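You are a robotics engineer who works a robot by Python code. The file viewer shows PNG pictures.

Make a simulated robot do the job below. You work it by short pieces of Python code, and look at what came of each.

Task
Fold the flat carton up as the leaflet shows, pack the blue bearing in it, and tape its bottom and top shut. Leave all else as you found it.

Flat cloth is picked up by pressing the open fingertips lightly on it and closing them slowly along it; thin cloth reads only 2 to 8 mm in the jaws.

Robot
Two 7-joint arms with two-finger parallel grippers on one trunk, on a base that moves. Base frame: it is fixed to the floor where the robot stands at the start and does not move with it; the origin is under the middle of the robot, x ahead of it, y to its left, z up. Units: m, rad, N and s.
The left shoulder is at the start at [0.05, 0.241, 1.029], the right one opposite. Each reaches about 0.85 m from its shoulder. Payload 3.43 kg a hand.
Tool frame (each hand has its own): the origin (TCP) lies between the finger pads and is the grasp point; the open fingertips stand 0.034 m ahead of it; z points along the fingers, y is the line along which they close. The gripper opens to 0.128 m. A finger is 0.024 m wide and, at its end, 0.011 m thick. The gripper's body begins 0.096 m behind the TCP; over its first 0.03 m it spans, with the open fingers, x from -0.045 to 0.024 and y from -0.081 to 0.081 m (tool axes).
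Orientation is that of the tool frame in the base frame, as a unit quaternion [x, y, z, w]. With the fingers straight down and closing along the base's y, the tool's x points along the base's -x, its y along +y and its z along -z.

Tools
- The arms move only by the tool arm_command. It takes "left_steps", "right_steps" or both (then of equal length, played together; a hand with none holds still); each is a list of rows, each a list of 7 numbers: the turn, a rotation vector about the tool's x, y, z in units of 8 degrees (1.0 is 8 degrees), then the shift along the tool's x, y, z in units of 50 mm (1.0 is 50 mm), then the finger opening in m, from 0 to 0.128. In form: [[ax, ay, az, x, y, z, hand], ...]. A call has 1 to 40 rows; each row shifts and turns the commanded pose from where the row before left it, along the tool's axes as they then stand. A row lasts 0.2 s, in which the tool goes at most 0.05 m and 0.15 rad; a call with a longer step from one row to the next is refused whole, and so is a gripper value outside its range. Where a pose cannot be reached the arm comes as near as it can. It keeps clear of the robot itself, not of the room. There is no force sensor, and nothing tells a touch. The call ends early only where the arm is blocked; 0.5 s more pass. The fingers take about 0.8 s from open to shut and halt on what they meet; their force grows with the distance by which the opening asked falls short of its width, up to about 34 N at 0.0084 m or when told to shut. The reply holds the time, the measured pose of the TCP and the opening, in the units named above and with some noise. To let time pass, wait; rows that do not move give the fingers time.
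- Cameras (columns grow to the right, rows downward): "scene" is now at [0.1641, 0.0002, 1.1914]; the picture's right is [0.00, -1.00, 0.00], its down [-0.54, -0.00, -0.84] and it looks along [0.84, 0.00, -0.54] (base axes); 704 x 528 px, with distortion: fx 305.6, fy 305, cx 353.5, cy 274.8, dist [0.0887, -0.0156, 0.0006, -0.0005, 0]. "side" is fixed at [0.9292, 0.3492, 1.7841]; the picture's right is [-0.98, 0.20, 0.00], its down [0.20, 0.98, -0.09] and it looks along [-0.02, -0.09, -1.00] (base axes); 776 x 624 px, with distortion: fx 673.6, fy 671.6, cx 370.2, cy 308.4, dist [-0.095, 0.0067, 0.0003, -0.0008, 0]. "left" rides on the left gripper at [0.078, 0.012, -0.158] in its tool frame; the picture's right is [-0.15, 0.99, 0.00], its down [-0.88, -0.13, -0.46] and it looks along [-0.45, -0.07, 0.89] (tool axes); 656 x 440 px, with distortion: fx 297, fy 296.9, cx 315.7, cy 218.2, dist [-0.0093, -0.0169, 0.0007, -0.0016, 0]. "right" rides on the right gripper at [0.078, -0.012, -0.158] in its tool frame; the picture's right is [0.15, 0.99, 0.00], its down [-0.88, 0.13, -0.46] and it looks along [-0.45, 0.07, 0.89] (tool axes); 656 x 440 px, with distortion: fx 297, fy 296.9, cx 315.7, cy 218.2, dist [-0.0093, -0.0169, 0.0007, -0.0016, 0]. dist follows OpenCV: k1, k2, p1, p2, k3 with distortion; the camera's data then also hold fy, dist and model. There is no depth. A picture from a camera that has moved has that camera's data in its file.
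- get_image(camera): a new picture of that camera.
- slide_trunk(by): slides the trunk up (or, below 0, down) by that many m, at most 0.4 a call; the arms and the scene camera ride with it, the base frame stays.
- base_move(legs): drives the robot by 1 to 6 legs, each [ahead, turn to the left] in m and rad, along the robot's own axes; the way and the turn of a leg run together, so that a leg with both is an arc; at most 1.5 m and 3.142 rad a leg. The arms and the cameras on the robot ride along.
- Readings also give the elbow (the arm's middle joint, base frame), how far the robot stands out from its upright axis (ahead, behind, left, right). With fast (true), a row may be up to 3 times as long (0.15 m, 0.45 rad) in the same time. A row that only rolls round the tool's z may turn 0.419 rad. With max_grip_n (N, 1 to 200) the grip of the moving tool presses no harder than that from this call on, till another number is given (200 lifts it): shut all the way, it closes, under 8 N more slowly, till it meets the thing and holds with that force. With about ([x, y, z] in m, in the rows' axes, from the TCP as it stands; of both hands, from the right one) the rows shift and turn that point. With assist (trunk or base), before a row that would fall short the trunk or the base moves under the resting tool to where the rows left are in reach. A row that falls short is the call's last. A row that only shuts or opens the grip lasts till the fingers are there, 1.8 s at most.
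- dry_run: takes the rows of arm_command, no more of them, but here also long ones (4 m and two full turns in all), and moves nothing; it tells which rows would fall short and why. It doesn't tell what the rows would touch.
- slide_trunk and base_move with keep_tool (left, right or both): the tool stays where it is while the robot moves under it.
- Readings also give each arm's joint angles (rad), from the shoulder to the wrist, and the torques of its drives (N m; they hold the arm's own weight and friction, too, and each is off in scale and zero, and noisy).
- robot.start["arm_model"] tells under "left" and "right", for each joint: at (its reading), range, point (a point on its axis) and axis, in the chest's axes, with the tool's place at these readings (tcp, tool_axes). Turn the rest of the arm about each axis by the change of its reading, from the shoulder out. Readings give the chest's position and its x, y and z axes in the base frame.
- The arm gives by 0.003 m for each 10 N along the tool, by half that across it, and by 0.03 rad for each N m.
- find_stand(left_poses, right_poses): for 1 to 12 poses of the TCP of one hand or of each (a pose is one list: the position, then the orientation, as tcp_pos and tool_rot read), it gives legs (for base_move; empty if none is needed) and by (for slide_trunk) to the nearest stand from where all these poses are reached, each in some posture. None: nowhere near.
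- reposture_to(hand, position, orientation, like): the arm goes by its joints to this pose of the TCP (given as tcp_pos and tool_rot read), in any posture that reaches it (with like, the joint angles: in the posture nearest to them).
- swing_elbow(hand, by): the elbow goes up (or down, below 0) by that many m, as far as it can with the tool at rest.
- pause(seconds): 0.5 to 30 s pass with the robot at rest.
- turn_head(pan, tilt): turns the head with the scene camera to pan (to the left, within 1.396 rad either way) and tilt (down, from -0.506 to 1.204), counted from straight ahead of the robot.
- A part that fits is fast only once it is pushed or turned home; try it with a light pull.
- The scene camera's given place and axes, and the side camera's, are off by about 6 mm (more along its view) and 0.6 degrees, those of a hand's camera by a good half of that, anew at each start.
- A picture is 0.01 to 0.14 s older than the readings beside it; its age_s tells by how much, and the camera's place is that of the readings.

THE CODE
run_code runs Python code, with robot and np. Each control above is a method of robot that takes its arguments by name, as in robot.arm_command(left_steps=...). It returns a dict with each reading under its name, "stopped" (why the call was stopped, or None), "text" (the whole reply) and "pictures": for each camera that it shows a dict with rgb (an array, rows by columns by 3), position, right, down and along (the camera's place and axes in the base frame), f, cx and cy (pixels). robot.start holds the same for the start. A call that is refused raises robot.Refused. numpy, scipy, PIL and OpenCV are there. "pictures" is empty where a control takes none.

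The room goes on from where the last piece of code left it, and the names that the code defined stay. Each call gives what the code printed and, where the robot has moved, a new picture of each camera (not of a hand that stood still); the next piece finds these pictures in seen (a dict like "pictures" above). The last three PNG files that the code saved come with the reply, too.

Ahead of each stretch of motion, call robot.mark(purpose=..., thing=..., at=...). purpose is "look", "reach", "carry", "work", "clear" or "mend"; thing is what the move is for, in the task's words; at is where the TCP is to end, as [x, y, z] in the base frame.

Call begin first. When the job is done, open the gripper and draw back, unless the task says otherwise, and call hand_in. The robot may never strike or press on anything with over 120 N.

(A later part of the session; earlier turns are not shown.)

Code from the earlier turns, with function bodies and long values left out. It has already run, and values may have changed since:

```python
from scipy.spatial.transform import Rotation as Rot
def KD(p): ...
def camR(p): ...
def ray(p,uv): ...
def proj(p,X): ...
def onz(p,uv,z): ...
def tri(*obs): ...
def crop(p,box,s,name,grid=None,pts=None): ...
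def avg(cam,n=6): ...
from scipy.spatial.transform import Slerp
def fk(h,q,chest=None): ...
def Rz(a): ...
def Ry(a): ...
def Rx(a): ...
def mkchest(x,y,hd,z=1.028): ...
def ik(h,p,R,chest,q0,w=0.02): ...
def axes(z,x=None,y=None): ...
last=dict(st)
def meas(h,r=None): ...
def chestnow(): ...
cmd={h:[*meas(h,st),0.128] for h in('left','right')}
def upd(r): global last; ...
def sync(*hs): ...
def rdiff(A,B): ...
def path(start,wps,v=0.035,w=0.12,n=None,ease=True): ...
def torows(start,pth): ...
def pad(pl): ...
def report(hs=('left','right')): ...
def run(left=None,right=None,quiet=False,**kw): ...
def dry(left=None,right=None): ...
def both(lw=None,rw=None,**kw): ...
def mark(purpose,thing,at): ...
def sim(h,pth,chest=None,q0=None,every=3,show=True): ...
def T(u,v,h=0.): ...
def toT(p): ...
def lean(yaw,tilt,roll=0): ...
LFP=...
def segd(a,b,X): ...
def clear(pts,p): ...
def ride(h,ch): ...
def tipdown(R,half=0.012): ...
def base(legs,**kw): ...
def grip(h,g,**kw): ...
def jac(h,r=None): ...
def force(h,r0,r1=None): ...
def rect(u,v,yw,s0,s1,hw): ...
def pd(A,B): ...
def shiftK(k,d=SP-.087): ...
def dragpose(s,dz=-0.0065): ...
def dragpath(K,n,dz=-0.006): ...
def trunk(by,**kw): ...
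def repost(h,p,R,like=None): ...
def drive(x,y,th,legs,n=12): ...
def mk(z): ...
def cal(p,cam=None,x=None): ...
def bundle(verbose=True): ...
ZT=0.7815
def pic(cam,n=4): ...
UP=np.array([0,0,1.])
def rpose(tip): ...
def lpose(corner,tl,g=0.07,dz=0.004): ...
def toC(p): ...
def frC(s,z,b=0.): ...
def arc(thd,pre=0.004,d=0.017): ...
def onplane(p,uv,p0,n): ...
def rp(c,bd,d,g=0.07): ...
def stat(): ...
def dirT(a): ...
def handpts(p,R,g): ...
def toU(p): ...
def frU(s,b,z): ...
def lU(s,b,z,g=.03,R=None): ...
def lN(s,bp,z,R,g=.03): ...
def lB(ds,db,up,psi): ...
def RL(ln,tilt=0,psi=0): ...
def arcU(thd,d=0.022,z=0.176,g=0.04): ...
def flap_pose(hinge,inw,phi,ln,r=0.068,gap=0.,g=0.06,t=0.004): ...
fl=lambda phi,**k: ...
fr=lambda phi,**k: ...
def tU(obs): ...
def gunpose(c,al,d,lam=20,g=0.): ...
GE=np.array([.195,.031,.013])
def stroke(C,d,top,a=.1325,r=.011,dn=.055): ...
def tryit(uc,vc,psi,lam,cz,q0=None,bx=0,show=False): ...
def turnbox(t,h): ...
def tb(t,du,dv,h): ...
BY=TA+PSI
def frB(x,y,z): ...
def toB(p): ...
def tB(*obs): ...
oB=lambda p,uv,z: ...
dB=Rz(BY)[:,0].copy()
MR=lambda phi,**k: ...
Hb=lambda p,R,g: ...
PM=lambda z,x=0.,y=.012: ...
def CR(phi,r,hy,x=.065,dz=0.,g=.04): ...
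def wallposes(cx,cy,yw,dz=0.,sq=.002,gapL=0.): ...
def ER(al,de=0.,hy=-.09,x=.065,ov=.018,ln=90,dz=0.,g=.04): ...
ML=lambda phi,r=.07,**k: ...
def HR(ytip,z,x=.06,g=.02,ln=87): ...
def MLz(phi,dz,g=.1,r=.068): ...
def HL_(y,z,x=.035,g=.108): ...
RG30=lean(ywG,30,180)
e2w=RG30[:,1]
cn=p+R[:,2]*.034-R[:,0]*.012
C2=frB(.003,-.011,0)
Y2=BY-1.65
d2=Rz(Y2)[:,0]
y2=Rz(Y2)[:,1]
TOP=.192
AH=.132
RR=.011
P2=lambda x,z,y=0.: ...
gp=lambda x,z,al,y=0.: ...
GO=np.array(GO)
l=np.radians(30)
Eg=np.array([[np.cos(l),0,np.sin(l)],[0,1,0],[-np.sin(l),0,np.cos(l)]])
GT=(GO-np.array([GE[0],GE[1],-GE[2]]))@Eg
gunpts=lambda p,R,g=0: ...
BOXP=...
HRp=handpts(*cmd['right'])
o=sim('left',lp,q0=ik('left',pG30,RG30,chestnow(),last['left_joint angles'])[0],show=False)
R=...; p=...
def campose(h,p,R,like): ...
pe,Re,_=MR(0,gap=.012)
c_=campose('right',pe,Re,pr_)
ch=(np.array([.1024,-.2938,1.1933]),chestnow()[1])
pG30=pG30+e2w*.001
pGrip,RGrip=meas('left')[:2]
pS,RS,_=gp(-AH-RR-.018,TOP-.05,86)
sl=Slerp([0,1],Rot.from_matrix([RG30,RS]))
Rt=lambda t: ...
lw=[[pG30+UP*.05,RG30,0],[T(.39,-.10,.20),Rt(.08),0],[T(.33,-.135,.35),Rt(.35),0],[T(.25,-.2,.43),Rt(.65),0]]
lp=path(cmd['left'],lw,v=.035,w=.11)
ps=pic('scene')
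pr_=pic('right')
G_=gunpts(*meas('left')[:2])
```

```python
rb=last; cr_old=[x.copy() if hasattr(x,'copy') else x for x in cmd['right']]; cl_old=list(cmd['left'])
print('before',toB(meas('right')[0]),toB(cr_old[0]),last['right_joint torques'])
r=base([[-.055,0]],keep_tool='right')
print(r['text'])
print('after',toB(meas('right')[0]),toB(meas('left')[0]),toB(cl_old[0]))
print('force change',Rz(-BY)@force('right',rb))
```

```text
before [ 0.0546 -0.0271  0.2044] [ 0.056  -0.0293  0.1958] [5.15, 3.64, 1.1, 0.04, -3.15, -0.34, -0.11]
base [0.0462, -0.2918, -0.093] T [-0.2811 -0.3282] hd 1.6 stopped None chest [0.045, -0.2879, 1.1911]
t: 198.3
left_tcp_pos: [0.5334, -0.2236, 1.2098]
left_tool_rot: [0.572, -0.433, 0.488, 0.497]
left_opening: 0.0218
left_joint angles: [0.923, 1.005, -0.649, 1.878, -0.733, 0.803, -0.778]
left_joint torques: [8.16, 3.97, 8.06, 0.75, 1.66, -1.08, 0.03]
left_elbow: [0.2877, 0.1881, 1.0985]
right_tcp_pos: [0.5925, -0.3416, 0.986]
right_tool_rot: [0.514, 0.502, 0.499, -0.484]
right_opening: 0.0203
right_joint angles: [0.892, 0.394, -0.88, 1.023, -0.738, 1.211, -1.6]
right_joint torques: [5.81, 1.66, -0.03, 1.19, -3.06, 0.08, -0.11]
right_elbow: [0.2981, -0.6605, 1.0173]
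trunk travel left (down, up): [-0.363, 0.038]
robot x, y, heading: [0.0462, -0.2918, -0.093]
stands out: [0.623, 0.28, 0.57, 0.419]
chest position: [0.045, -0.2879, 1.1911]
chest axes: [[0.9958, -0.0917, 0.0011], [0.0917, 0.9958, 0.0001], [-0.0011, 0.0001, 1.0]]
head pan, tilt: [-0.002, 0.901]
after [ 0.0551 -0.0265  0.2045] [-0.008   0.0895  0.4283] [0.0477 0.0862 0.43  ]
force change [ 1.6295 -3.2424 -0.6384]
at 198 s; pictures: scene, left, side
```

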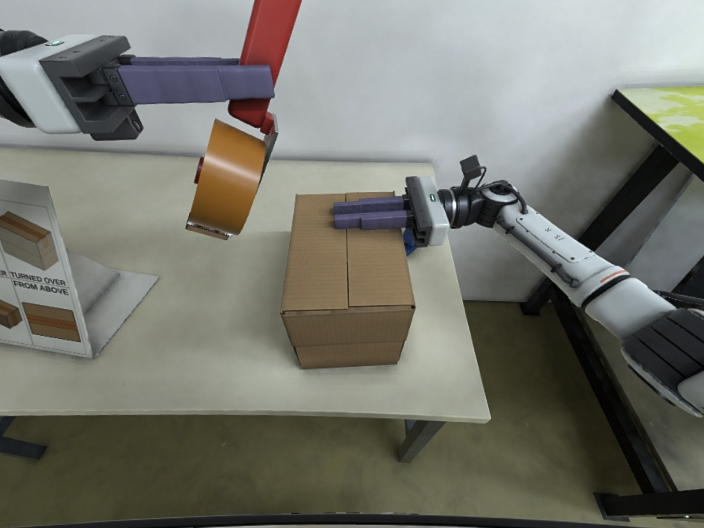

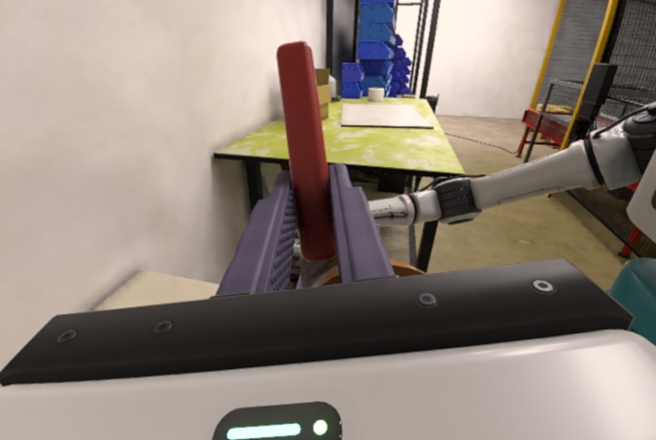

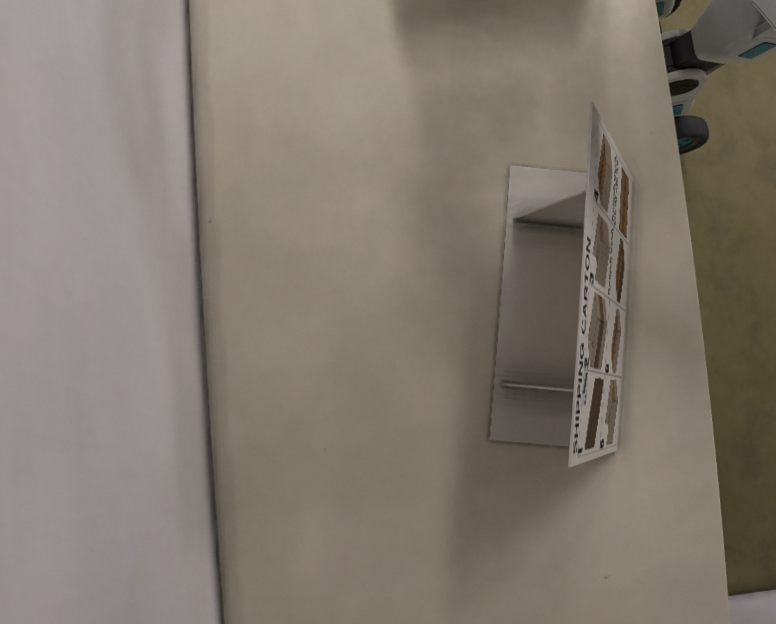

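```python
def qR(r,h): return Rot.from_quat(r[h+'_tool_rot']).as_matrix()
def base_keep(legs,keep):
    "drive; kept tools keep their commanded pose, others ride along with theirs"
    r0_=last; old={h:list(cmd[h]) for h in cmd}; r=base(legs,keep_tool=keep)
    for h in cmd:
        if keep in(h,'both'): cmd[h]=old[h]
        else:
            Q=meas(h)[1]@qR(r0_,h).T; cmd[h]=[meas(h)[0]+Q@(old[h][0]-np.array(r0_[h+'_tcp_pos'])),Q@old[h][1],old[h][2]]
    return r
cmd['right']=cr_old
Q=meas('left')[1]@qR(rb,'left').T; cmd['left']=[meas('left')[0]+Q@(cl_old[0]-np.array(rb['left_tcp_pos'])),Q@cl_old[1],0.]
lw=[[T(.11,-.265,.44),Rt(.88),0],[pS+UP*.075+d2*.004,RS,0],[pS,RS,0]]
lp=path(cmd['left'],lw,v=.03,w=.1)
o=sim('left',lp,show=False); ch=chestnow()
for (p,R,g),(q,pts) in zip(lp,o):
    G_=gunpts(p,R); H=handpts(p,R,.022); Gc=(np.vstack([G_,H])-ch[0])@ch[1]
    print(np.round(toT(p),2),np.round(q,2),'box %.3f %.3f lf %.3f rh %.2f xmin %.2f'%(pd(G_,BOXP),pd(H,BOXP),clear(pts,p),pd(G_,HRp),Gc[:,0].min()))
dry(left=lp)
```

```text
[ 0.19 -0.21  0.43] [ 0.9   1.   -0.64  1.91 -0.73  0.76 -0.78] box 0.075 0.213 lf 0.222 rh 0.15 xmin 0.35
[ 0.17 -0.22  0.44] [ 0.82  0.97 -0.59  1.98 -0.69  0.69 -0.84] box 0.052 0.202 lf 0.226 rh 0.13 xmin 0.34
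[ 0.15 -0.24  0.44] [ 0.71  0.93 -0.54  2.06 -0.66  0.63 -0.91] box 0.037 0.188 lf 0.232 rh 0.11 xmin 0.32
[ 0.13 -0.26  0.44] [ 0.6   0.87 -0.49  2.13 -0.64  0.58 -0.99] box 0.036 0.175 lf 0.242 rh 0.11 xmin 0.30
[ 0.1  -0.27  0.44] [ 0.5   0.8  -0.46  2.19 -0.63  0.55 -1.07] box 0.036 0.162 lf 0.255 rh 0.12 xmin 0.29
[ 0.07 -0.28  0.43] [ 0.39  0.74 -0.45  2.27 -0.64  0.51 -1.15] box 0.031 0.142 lf 0.272 rh 0.15 xmin 0.26
[ 0.05 -0.3   0.42] [ 0.26  0.66 -0.45  2.32 -0.65  0.52 -1.25] box 0.028 0.118 lf 0.287 rh 0.15 xmin 0.23
[ 0.04 -0.3   0.41] [ 0.18  0.6  -0.44  2.3  -0.65  0.59 -1.34] box 0.021 0.097 lf 0.292 rh 0.15 xmin 0.23
[ 0.04 -0.3   0.38] [ 0.1   0.58 -0.44  2.27 -0.64  0.66 -1.42] box 0.018 0.074 lf 0.292 rh 0.15 xmin 0.23
[ 0.04 -0.3   0.35] [ 0.04  0.55 -0.43  2.21 -0.64  0.74 -1.5 ] box 0.019 0.051 lf 0.288 rh 0.15 xmin 0.23
[ 0.04 -0.3   0.34] [ 0.01  0.54 -0.43  2.18 -0.64  0.77 -1.54] box 0.019 0.039 lf 0.286 rh 0.15 xmin 0.23
dry 11 rows: every row is in reach
at 198 s; pictures: scene, side
```

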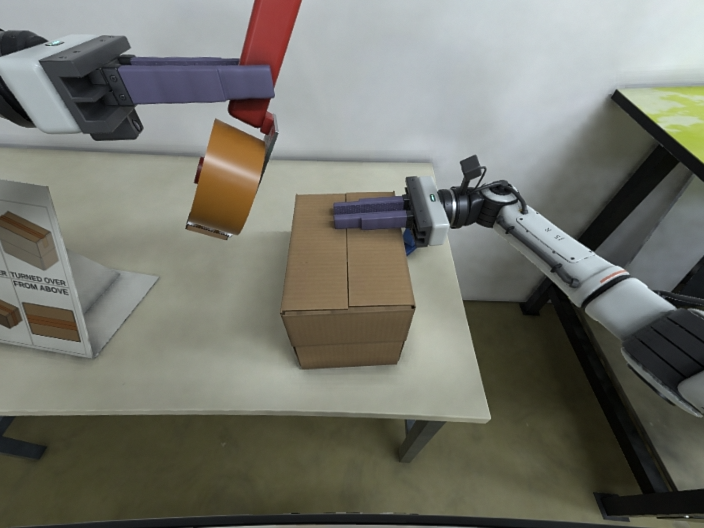

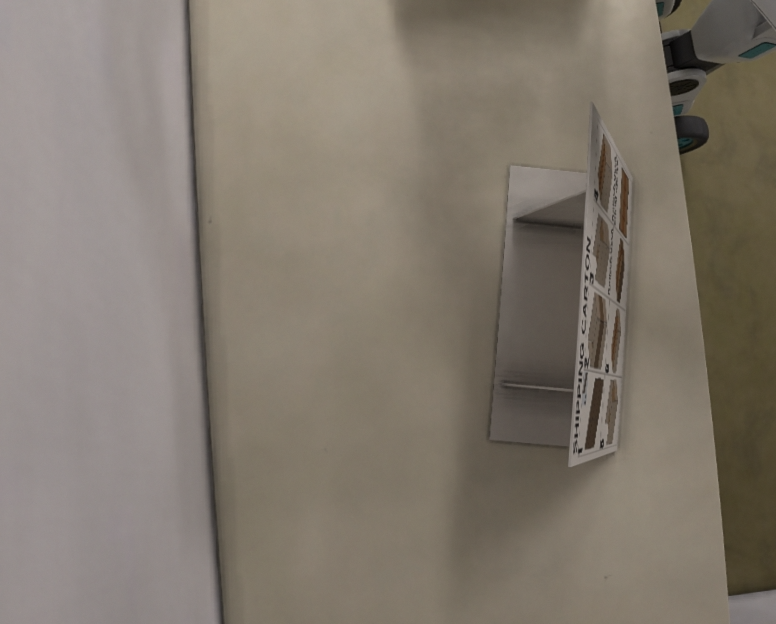

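```python
pS,RS,_=gp(-AH-RR-.018,TOP-.057,86)
lw=[[T(.11,-.265,.443),Rt(.88),0],[pS+UP*.085,RS,0],[pS,RS,0]]
lp=path(cmd['left'],lw,v=.03,w=.1)
print([round(pd(gunpts(*x),BOXP),3) for x in lp])
run(left=lp)
ps=pic('scene'); pr_=pic('right')
G_=gunpts(*meas('left')[:2])
crop(ps,(200,100,500,480),3,'s.png',grid=20,pts=proj(ps,G_[:16])); crop(pr_,(0,0,400,300),2.8,'r.png',grid=40,pts=proj(pr_,G_))
```

```text
[np.float64(0.075), np.float64(0.052), np.float64(0.039), np.float64(0.039), np.float64(0.038), np.float64(0.032), np.float64(0.032), np.float64(0.022), np.float64(0.02), np.float64(0.02), np.float64(0.02)]
t 201.7 chest [0.0457, -0.2894, 1.191]
left p [ 0.3642 -0.2966  1.1133] err mm [0.4 3.6 0.1] rot err [ 0.   0.1 -0.2] open 0.0218 
   q [-0.009, 0.545, -0.419, 2.169, -0.62, 0.803, -1.562] elbow [0.1515, 0.096, 0.9222] tau [4.5, 2.05, 2.95, 5.82, 1.78, 0.0, 0.08]
at 202 s; pictures: scene, left, side, s.png, r.png
```

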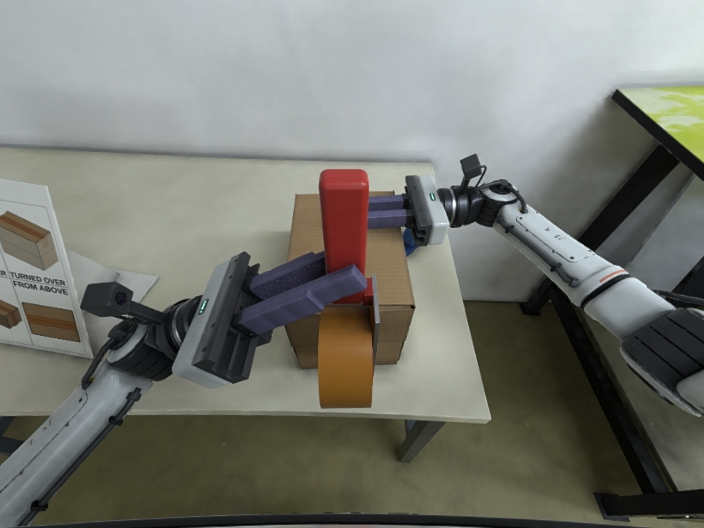

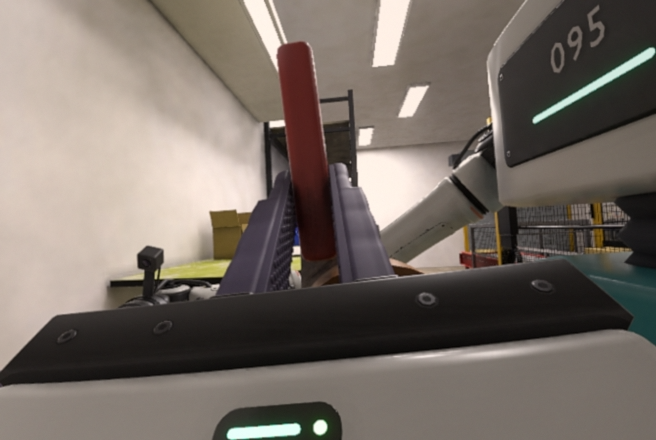

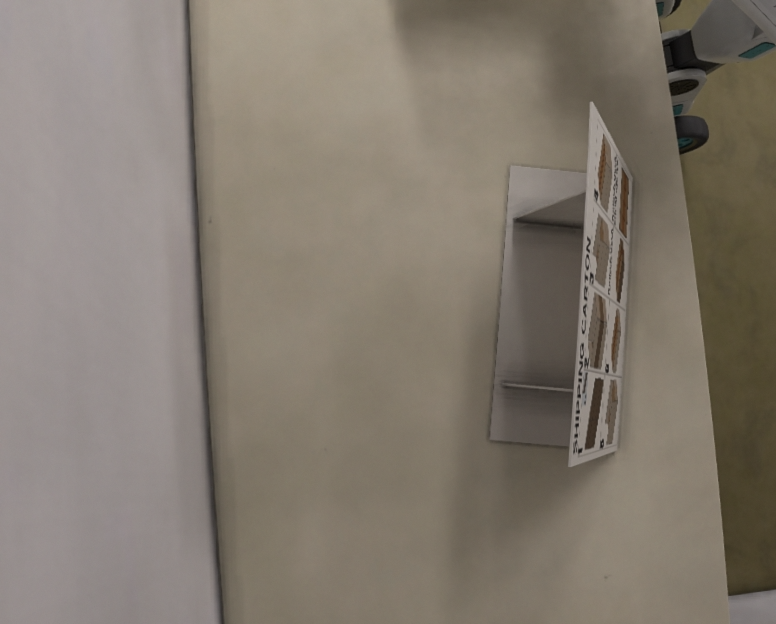

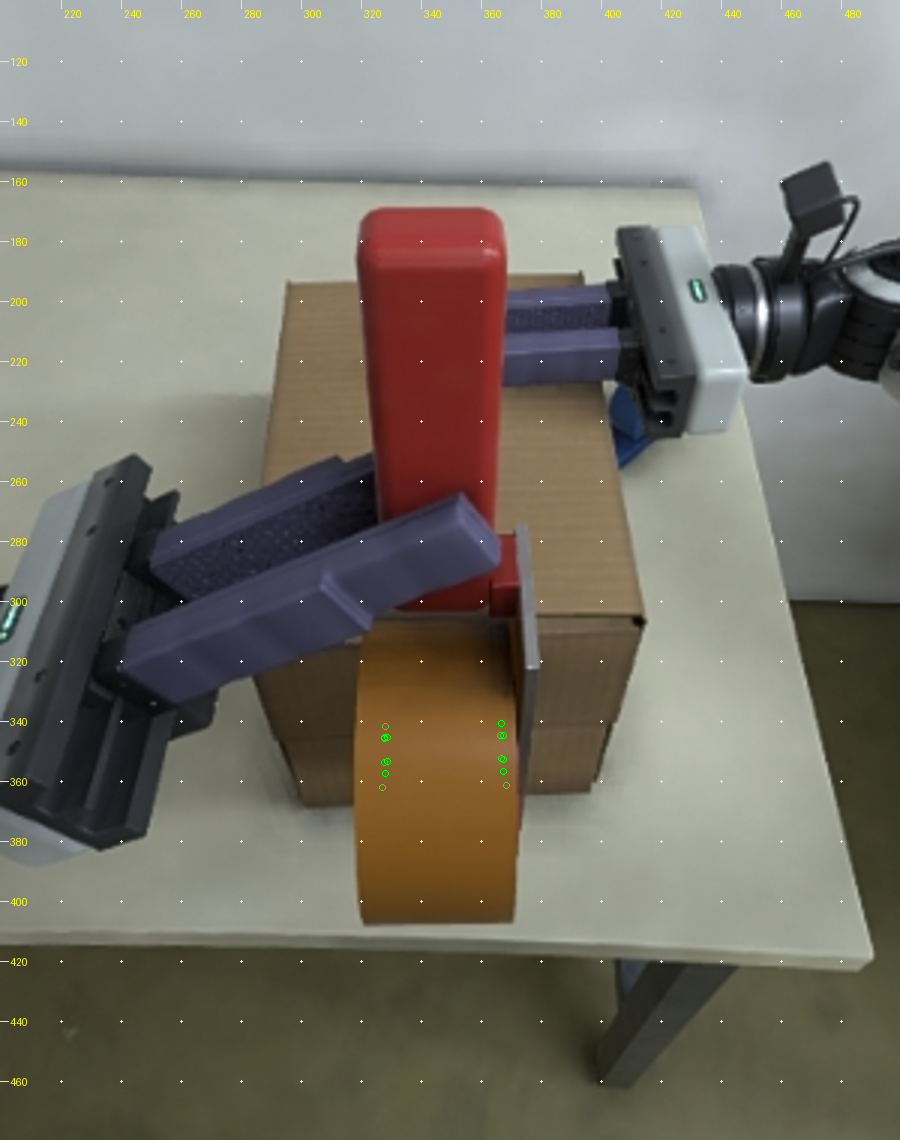

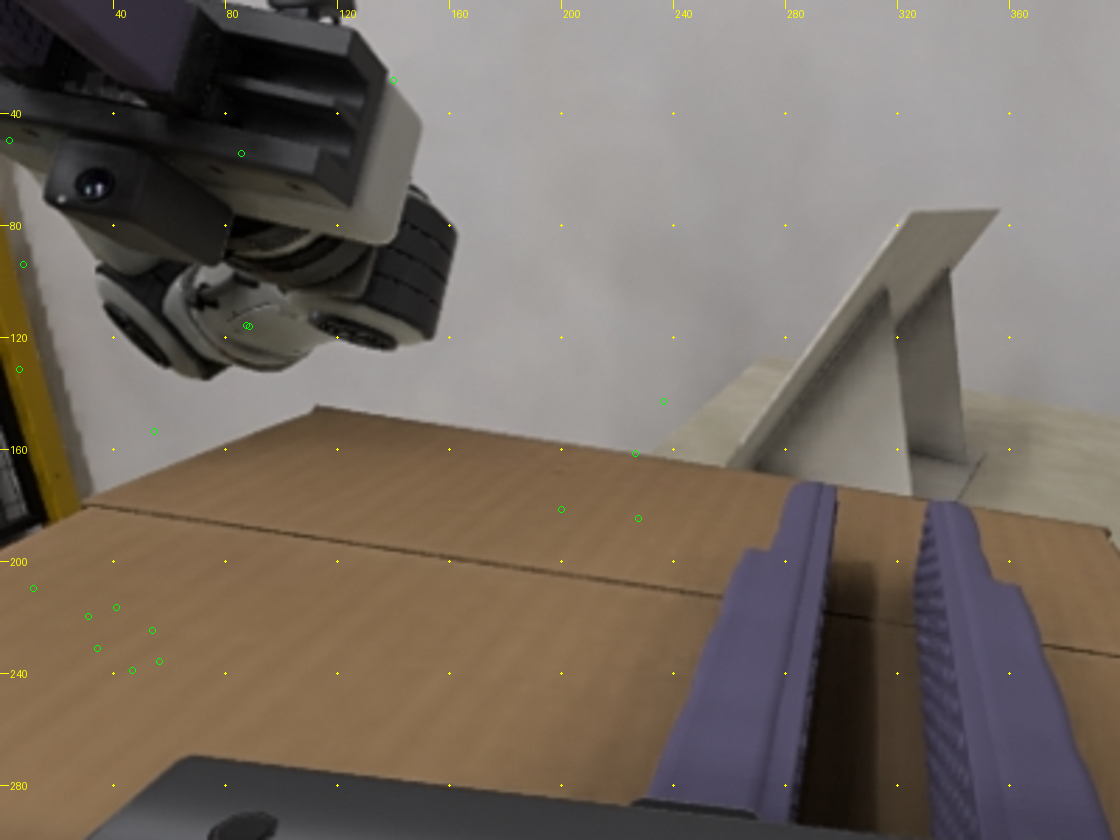

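```python
def to2(p): return Rz(-Y2)@(np.array(p)-C2)
def gunframe():
    p,R=meas('left')[:2]; E=Eg@R.T; c=p-E[0]*GE[0]-E[1]*GE[1]+E[2]*GE[2]
    return c,E,np.degrees(np.arctan2(E[0][2],E[0]@d2))
c,E,al=gunframe(); print('roller',to2(c),al)
rim=lambda w: np.array([c+E[0]*(.105+.054*np.cos(a))+E[1]*(.059+.054*np.sin(a))+E[2]*w for a in np.linspace(0,6.28,40)])
for w in(-.024,.024):
    uv=proj(ps,rim(w)); print(w,uv[:,0].min(),uv[:,0].max(),uv[:,1].max())
print('seen: left 317.5, right 372.5, bottom 407.5')
print('box right near corner',to2(onz(ps,(414.5,306.5),ZT+.191)),'far L,R',to2(onz(ps,(295.5,193.5),ZT+.193)),to2(onz(ps,(393.5,190),ZT+.193)))
print('seam near by right cam',to2(onz(pr_,(30,180),ZT+.192)),'mid',to2(onz(pr_,(250,211),ZT+.192)))
def gf(r0_):
    "roller force (along, up) from the change of the left arm's torques"
    c,E,al=gunframe(); p=meas('left')[0]; J=jac('left',last); dt=np.array(last['left_joint torques'])-np.array(r0_['left_joint torques'])
    Jc=J[:3]+np.cross(J[3:].T,c-p).T; W=np.array([1,1,1,1,3,3,12.])
    return np.round(Rz(-Y2)@(-np.linalg.lstsq(Jc.T*W[:,None],dt*W,rcond=None)[0]),1),round(dt[6],2)
print(jac('left',last).shape)
```

```text
roller [-0.1612  0.0037  0.1351] 85.91767893584215
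-0.024 317.0425638404473 326.104663951571 407.089896898406
0.024 364.7759858645638 371.6179866291811 405.89040578385925
seen: left 317.5, right 372.5, bottom 407.5
box right near corner [-0.1267 -0.0916  0.191 ] far L,R [0.1257 0.0939 0.193 ] [ 0.1328 -0.09    0.193 ]
seam near by right cam [-0.1333  0.0041  0.192 ] mid [0.0119 0.0068 0.192 ]
(6, 7)
at 202 s; pictures: none, as the robot has not moved
```

```python
mark("work","tape along the bottom seam of the carton",gp(AH+RR,TOP-.055,32)[0])
rg=last
run(left=[gp(-AH-RR-.011,TOP-.057,86),gp(-AH-RR-.003,TOP-.057,86),gp(-AH-RR+.003,TOP-.057,86),gp(-AH-RR+.006,TOP-.057,86)])
c,E,al=gunframe(); print('roller',to2(c),al,gf(rg))
```

```text
t 202.9 chest [0.0455, -0.2893, 1.191]
left p [ 0.3854 -0.3002  1.1136] err mm [-2.4  1.5  0.4] rot err [-0.2  1.7 -0.3] open 0.0218 
   q [0.054, 0.524, -0.428, 2.101, -0.607, 0.81, -1.529] elbow [0.164, 0.0925, 0.9199] tau [6.0, 2.66, 4.16, 4.9, 1.25, -0.44, -0.45]
roller [-0.1452  0.0001  0.1351] 84.35627043989524 (array([-2.9, -1.8,  0. ]), np.float64(-0.53))
at 203 s; pictures: scene, left, side
```

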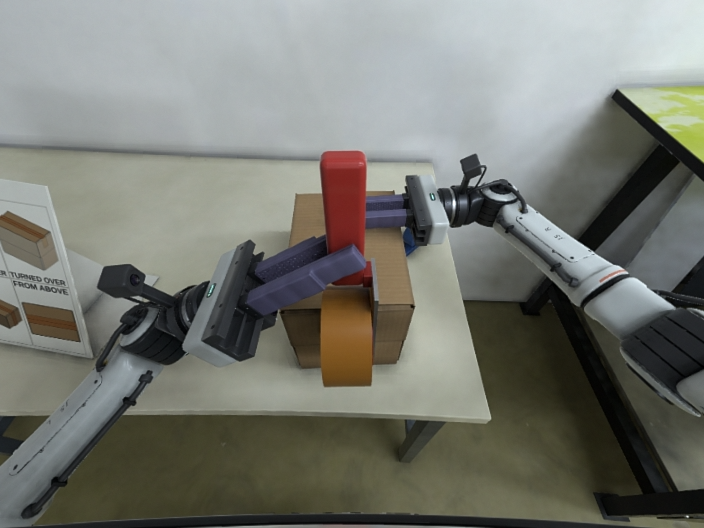

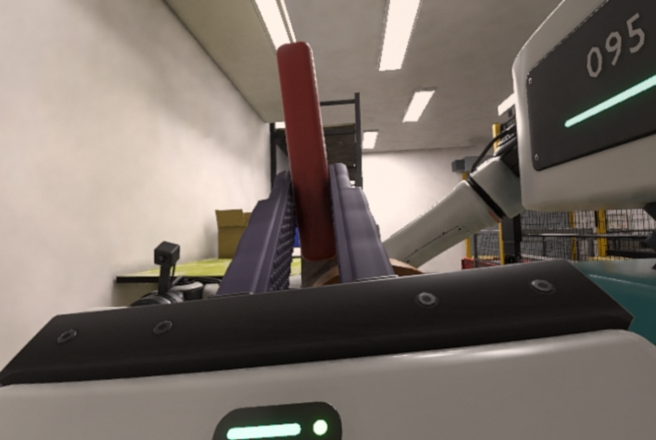

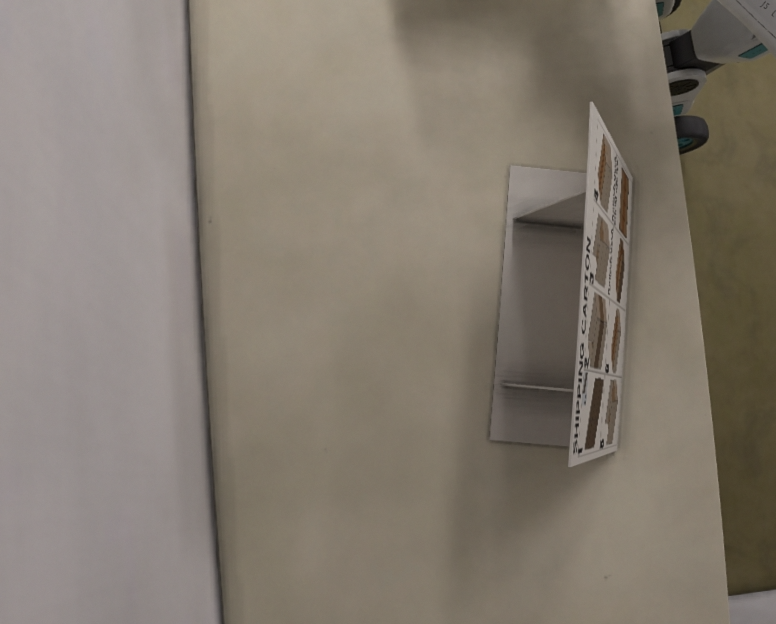

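```python
X0=-.1452
run(left=[gp(X0+.012,TOP-.057,88,.001),gp(X0+.014,TOP-.056,89,.002),gp(X0+.014,TOP-.046,89,.002),gp(X0+.014,TOP-.033,89,.002),gp(X0+.014,TOP-.022,89,.002)])
c,E,al=gunframe(); print('roller',to2(c),al,gf(rg)); print('right',to2(meas('right')[0]),Rz(-Y2)@force('right',rg))
ps=pic('scene'); crop(ps,(250,230,450,430),5,'s.png',grid=20)
```

```text
t 204.4 chest [0.0455, -0.2893, 1.191]
left p [ 0.381  -0.2957  1.1468] err mm [-2.5  3.7 -0.2] rot err [ 0.3  1.9 -0.5] open 0.0218 
   q [0.113, 0.553, -0.415, 2.173, -0.621, 0.757, -1.464] elbow [0.1807, 0.0993, 0.9277] tau [6.14, 3.1, 4.84, 4.02, 0.97, -0.83, -0.53]
roller [-0.1406  0.0061  0.1689] 87.06025991127979 (array([-3.3, -4. ,  0.3]), np.float64(-0.61))
right [ 0.0544 -0.0144  0.2078] [6.0486 1.5682 0.0072]
at 204 s; pictures: scene, left, side, s.png
```

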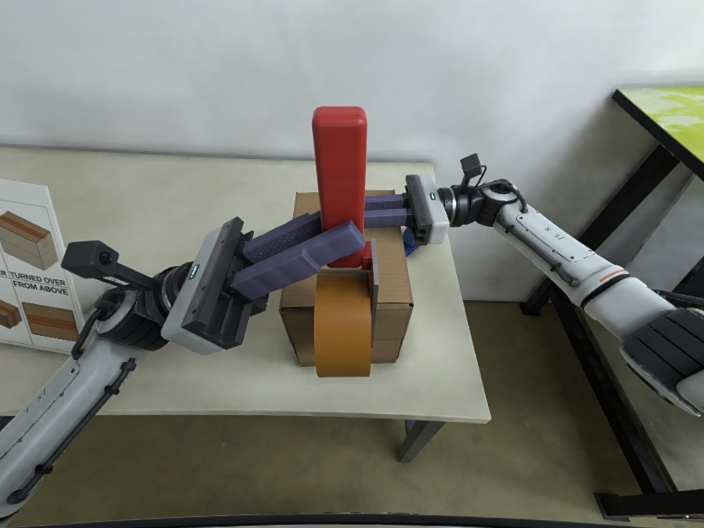

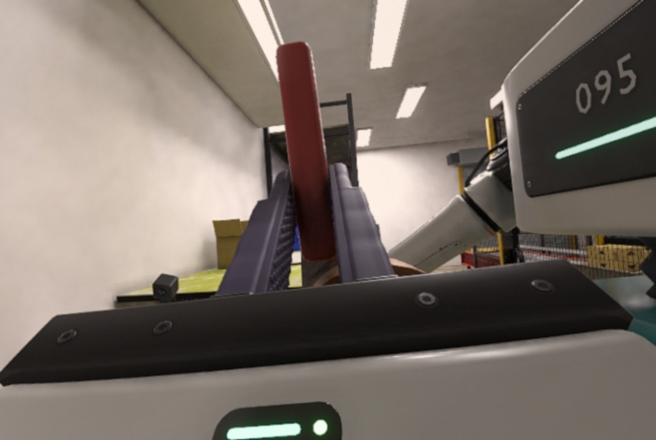

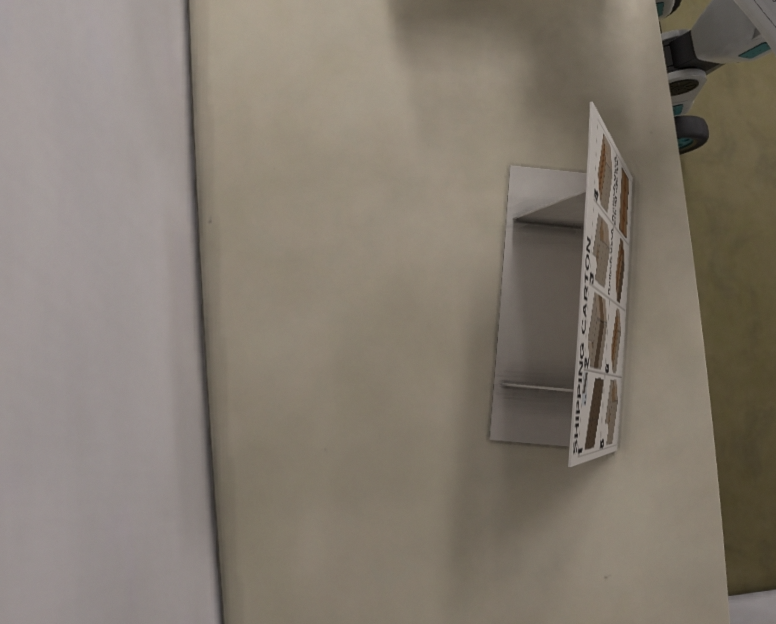

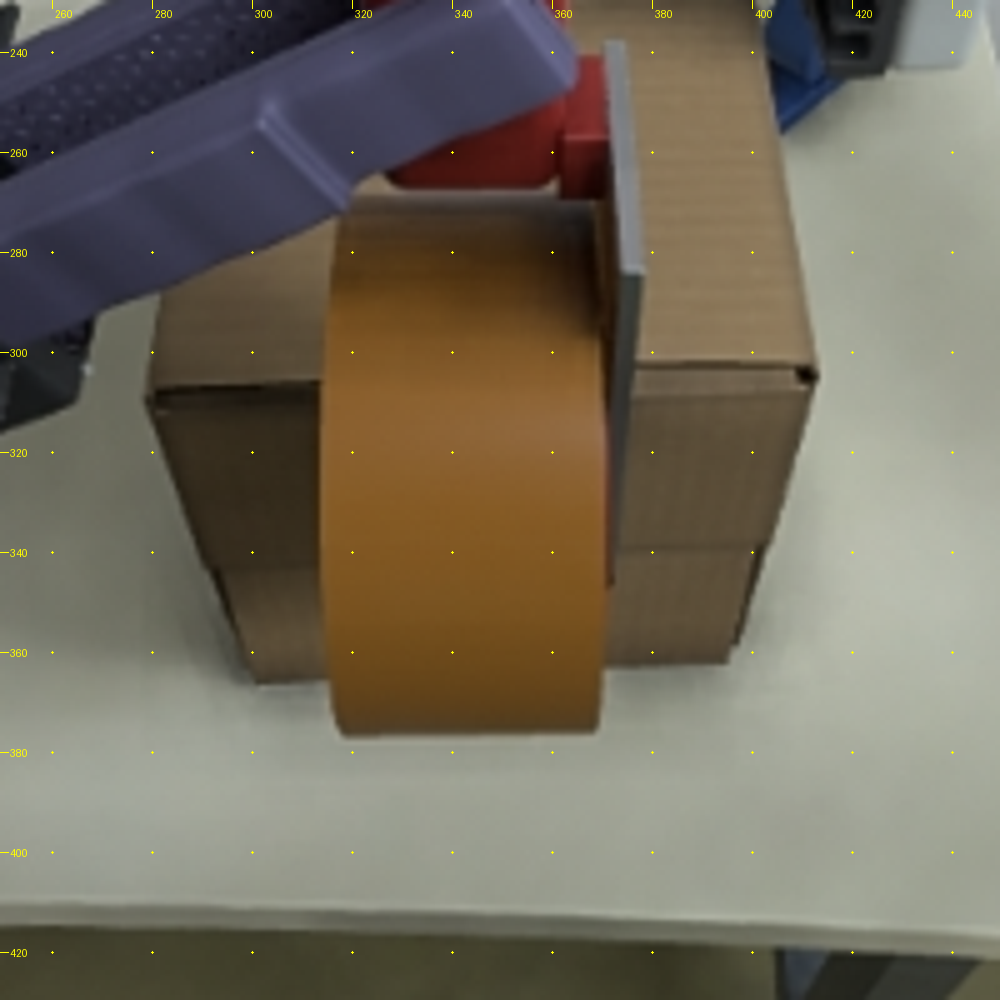

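```python
W_=[(-.130,.181,88),(-.129,.190,86),(-.126,.196,82),(-.119,.199,76),(-.108,.199,69),(-.094,.198,62),(-.079,.197,56),(-.068,.197,53)]
lp=[gp(x,z,a) for x,z,a in W_]
o=sim('left',lp,every=3); print([clear(x[1],x[1][6]) for x in o], [round(pd(handpts(p,R,.022),BOXP),3) for p,R,g in lp])
run(left=lp)
c,E,al=gunframe(); print('roller',to2(c),al,gf(rg)); print('right',to2(meas('right')[0]),Rz(-Y2)@force('right',rg))
ps=pic('scene'); pr_=pic('right'); crop(ps,(250,200,450,400),5,'s.png',grid=20); crop(pr_,(0,0,400,300),2.8,'r.png',grid=40,pts=proj(pr_,gunpts(*meas('left')[:2])[:16]))
```

```text
0 [ 0.16  0.54 -0.43  2.17 -0.63  0.73 -1.44] err 0.000 0.00 elbow [0.19 0.09 0.93] wrist [ 0.4  -0.1   1.04]
3 [ 0.31  0.58 -0.48  2.11 -0.59  0.58 -1.22] err 0.000 0.00 elbow [0.23 0.1  0.94] wrist [ 0.42 -0.1   1.06]
6 [ 0.53  0.57 -0.6   1.84 -0.52  0.5  -0.96] err 0.000 0.00 elbow [0.28 0.09 0.97] wrist [ 0.49 -0.1   1.06]
7 [ 0.58  0.56 -0.63  1.78 -0.51  0.5  -0.92] err 0.000 0.00 elbow [0.29 0.09 0.98] wrist [ 0.51 -0.1   1.06]
[np.float64(0.275), np.float64(0.273), np.float64(0.268), np.float64(0.258), np.float64(0.245), np.float64(0.231), np.float64(0.219), np.float64(0.211)] [np.float64(0.073), np.float64(0.079), np.float64(0.081), np.float64(0.078), np.float64(0.07), np.float64(0.061), np.float64(0.053), np.float64(0.049)]
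t 206.5 chest [0.0455, -0.2893, 1.1912]
left p [ 0.5672 -0.3113  1.1533] err mm [0.8 1.6 0.4] rot err [-0.   1.3 -0.4] open 0.0219 
   q [0.585, 0.578, -0.635, 1.778, -0.487, 0.494, -0.908] elbow [0.2967, 0.0899, 0.9782] tau [8.7, 3.23, 6.76, 3.02, 0.22, -0.44, -0.38]
roller [-0.0713  0.002   0.1996] 51.69997678666989 (array([-4.5, -7.5, -3.1]), np.float64(-0.46))
right [ 0.0534 -0.0128  0.2063] [ 2.997   1.0268 -2.6236]
at 206 s; pictures: scene, right, left, side, s.png, r.png
```

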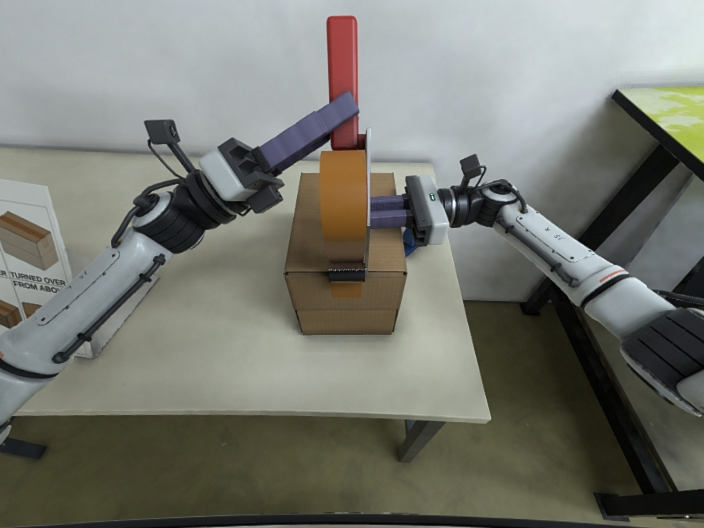

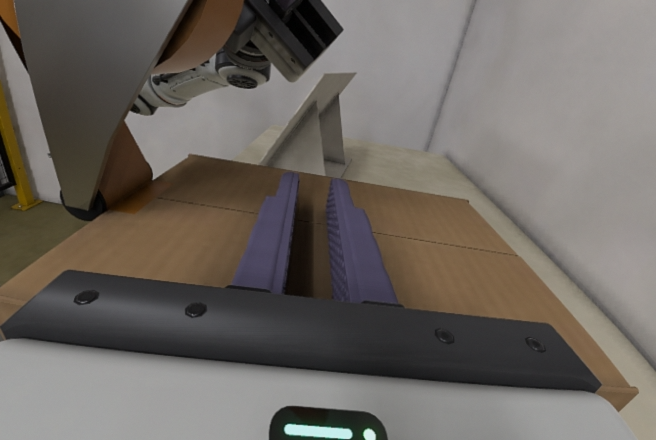

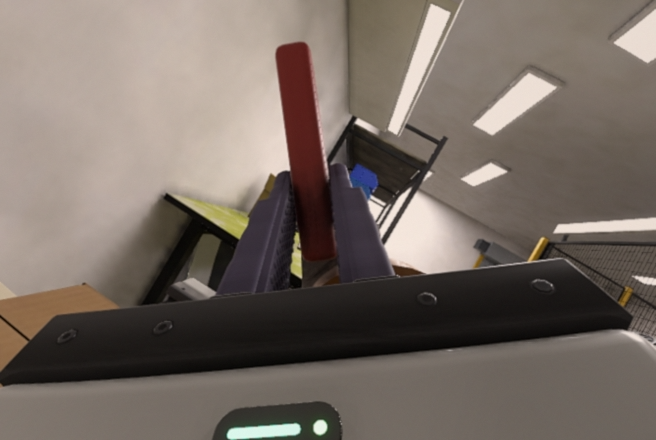

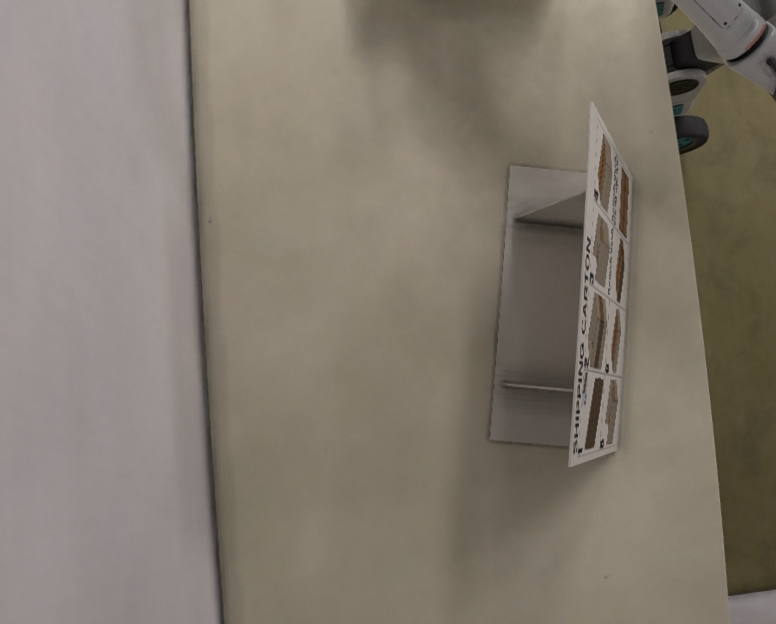

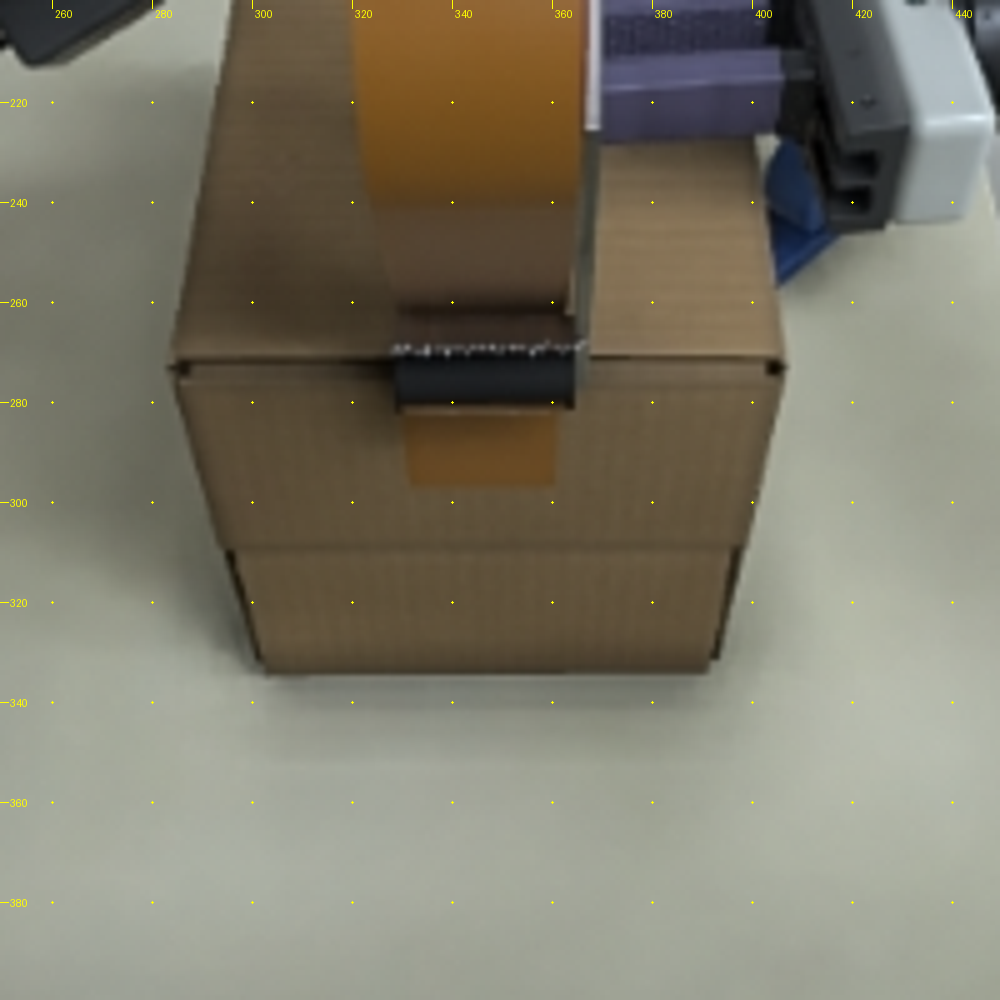

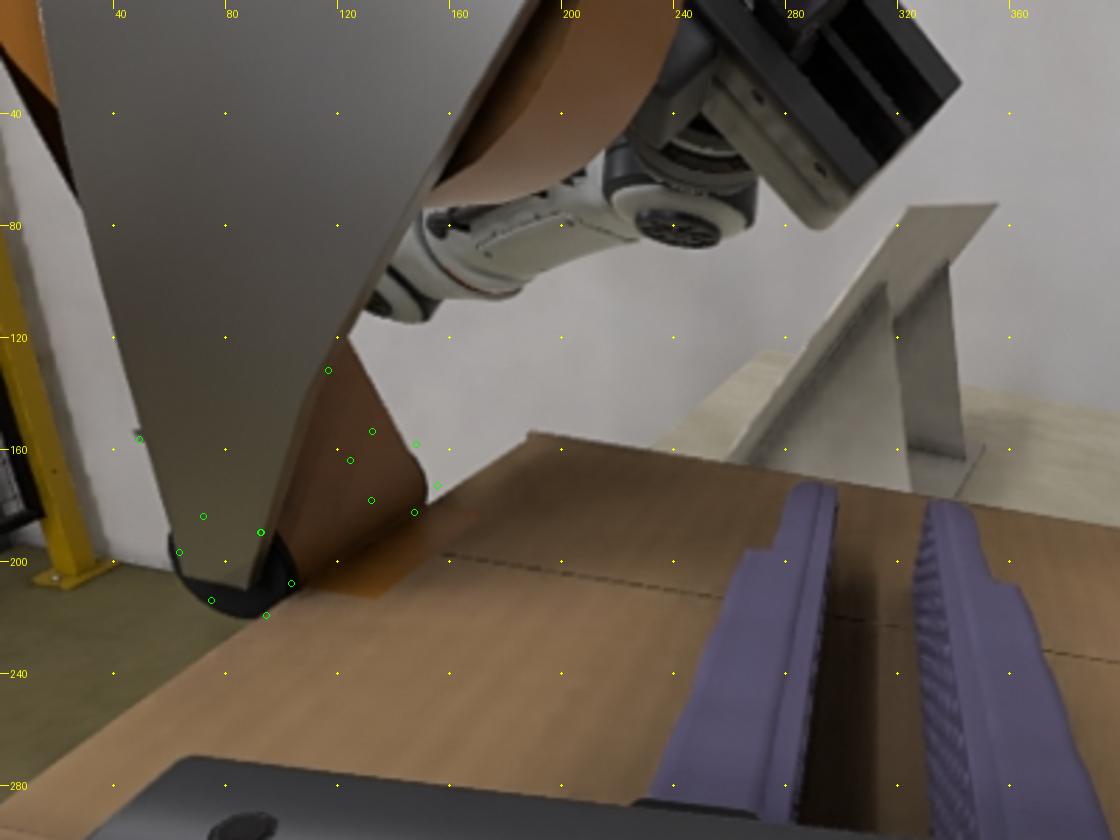

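```python
def t2(*obs):
    p,e=tri(*obs); return np.round(to2(p),4),e
pl_=pic('left'); pd_=pic('side')
print('near top L',t2((ps,(283.5,273)),(pr_,(188.5,154))))
print('far top L',t2((ps,(302,173)),(pr_,(469,200))))
print('far top R',t2((ps,(393.5,174)),(pr_,(638,389)),(pl_,(85,284))))
o2=lambda p,uv,z: np.round(to2(onz(p,uv,ZT+z)),4)
print('near top',o2(ps,(283.5,273),.191),o2(ps,(407,273),.191),'low hinge',o2(ps,(293.5,309),.091),o2(ps,(398.5,309),.091),'bottom',o2(ps,(300.5,331),0),o2(ps,(393.5,331),0))
print('tape end',o2(ps,(345,297),.135))
crop(ps,(240,150,460,370),5,'s.png',grid=20); crop(pr_,(0,100,656,440),1.8,'r.png',grid=40); crop(pd_,(340,0,660,120),3.5,'d.png',grid=20)
print(last['right_joint torques'],rb['right_joint torques'])
```

```text
near top L (array([-0.0641,  0.0949,  0.1915]), [0.0007, 0.0007])
far top L (array([0.1992, 0.0879, 0.1899]), [0.0017, 0.0017])
far top R (array([ 0.1967, -0.0969,  0.1879]), [0.0025, 0.0033, 0.0008])
near top [-0.063   0.0955  0.191 ] [-0.0672 -0.0894  0.191 ] low hinge [-0.0635  0.0954  0.091 ] [-0.068  -0.0884  0.091 ] bottom [-0.0578  0.0955  0.    ] [-0.0624 -0.0897  0.    ]
tape end [-0.0705  0.0047  0.135 ]
[8.81, 0.43, 4.78, 3.73, 0.48, 0.24, -0.15] [5.15, 3.64, 1.1, 0.04, -3.15, -0.34, -0.11]
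at 206 s; pictures: s.png, r.png, d.png
```

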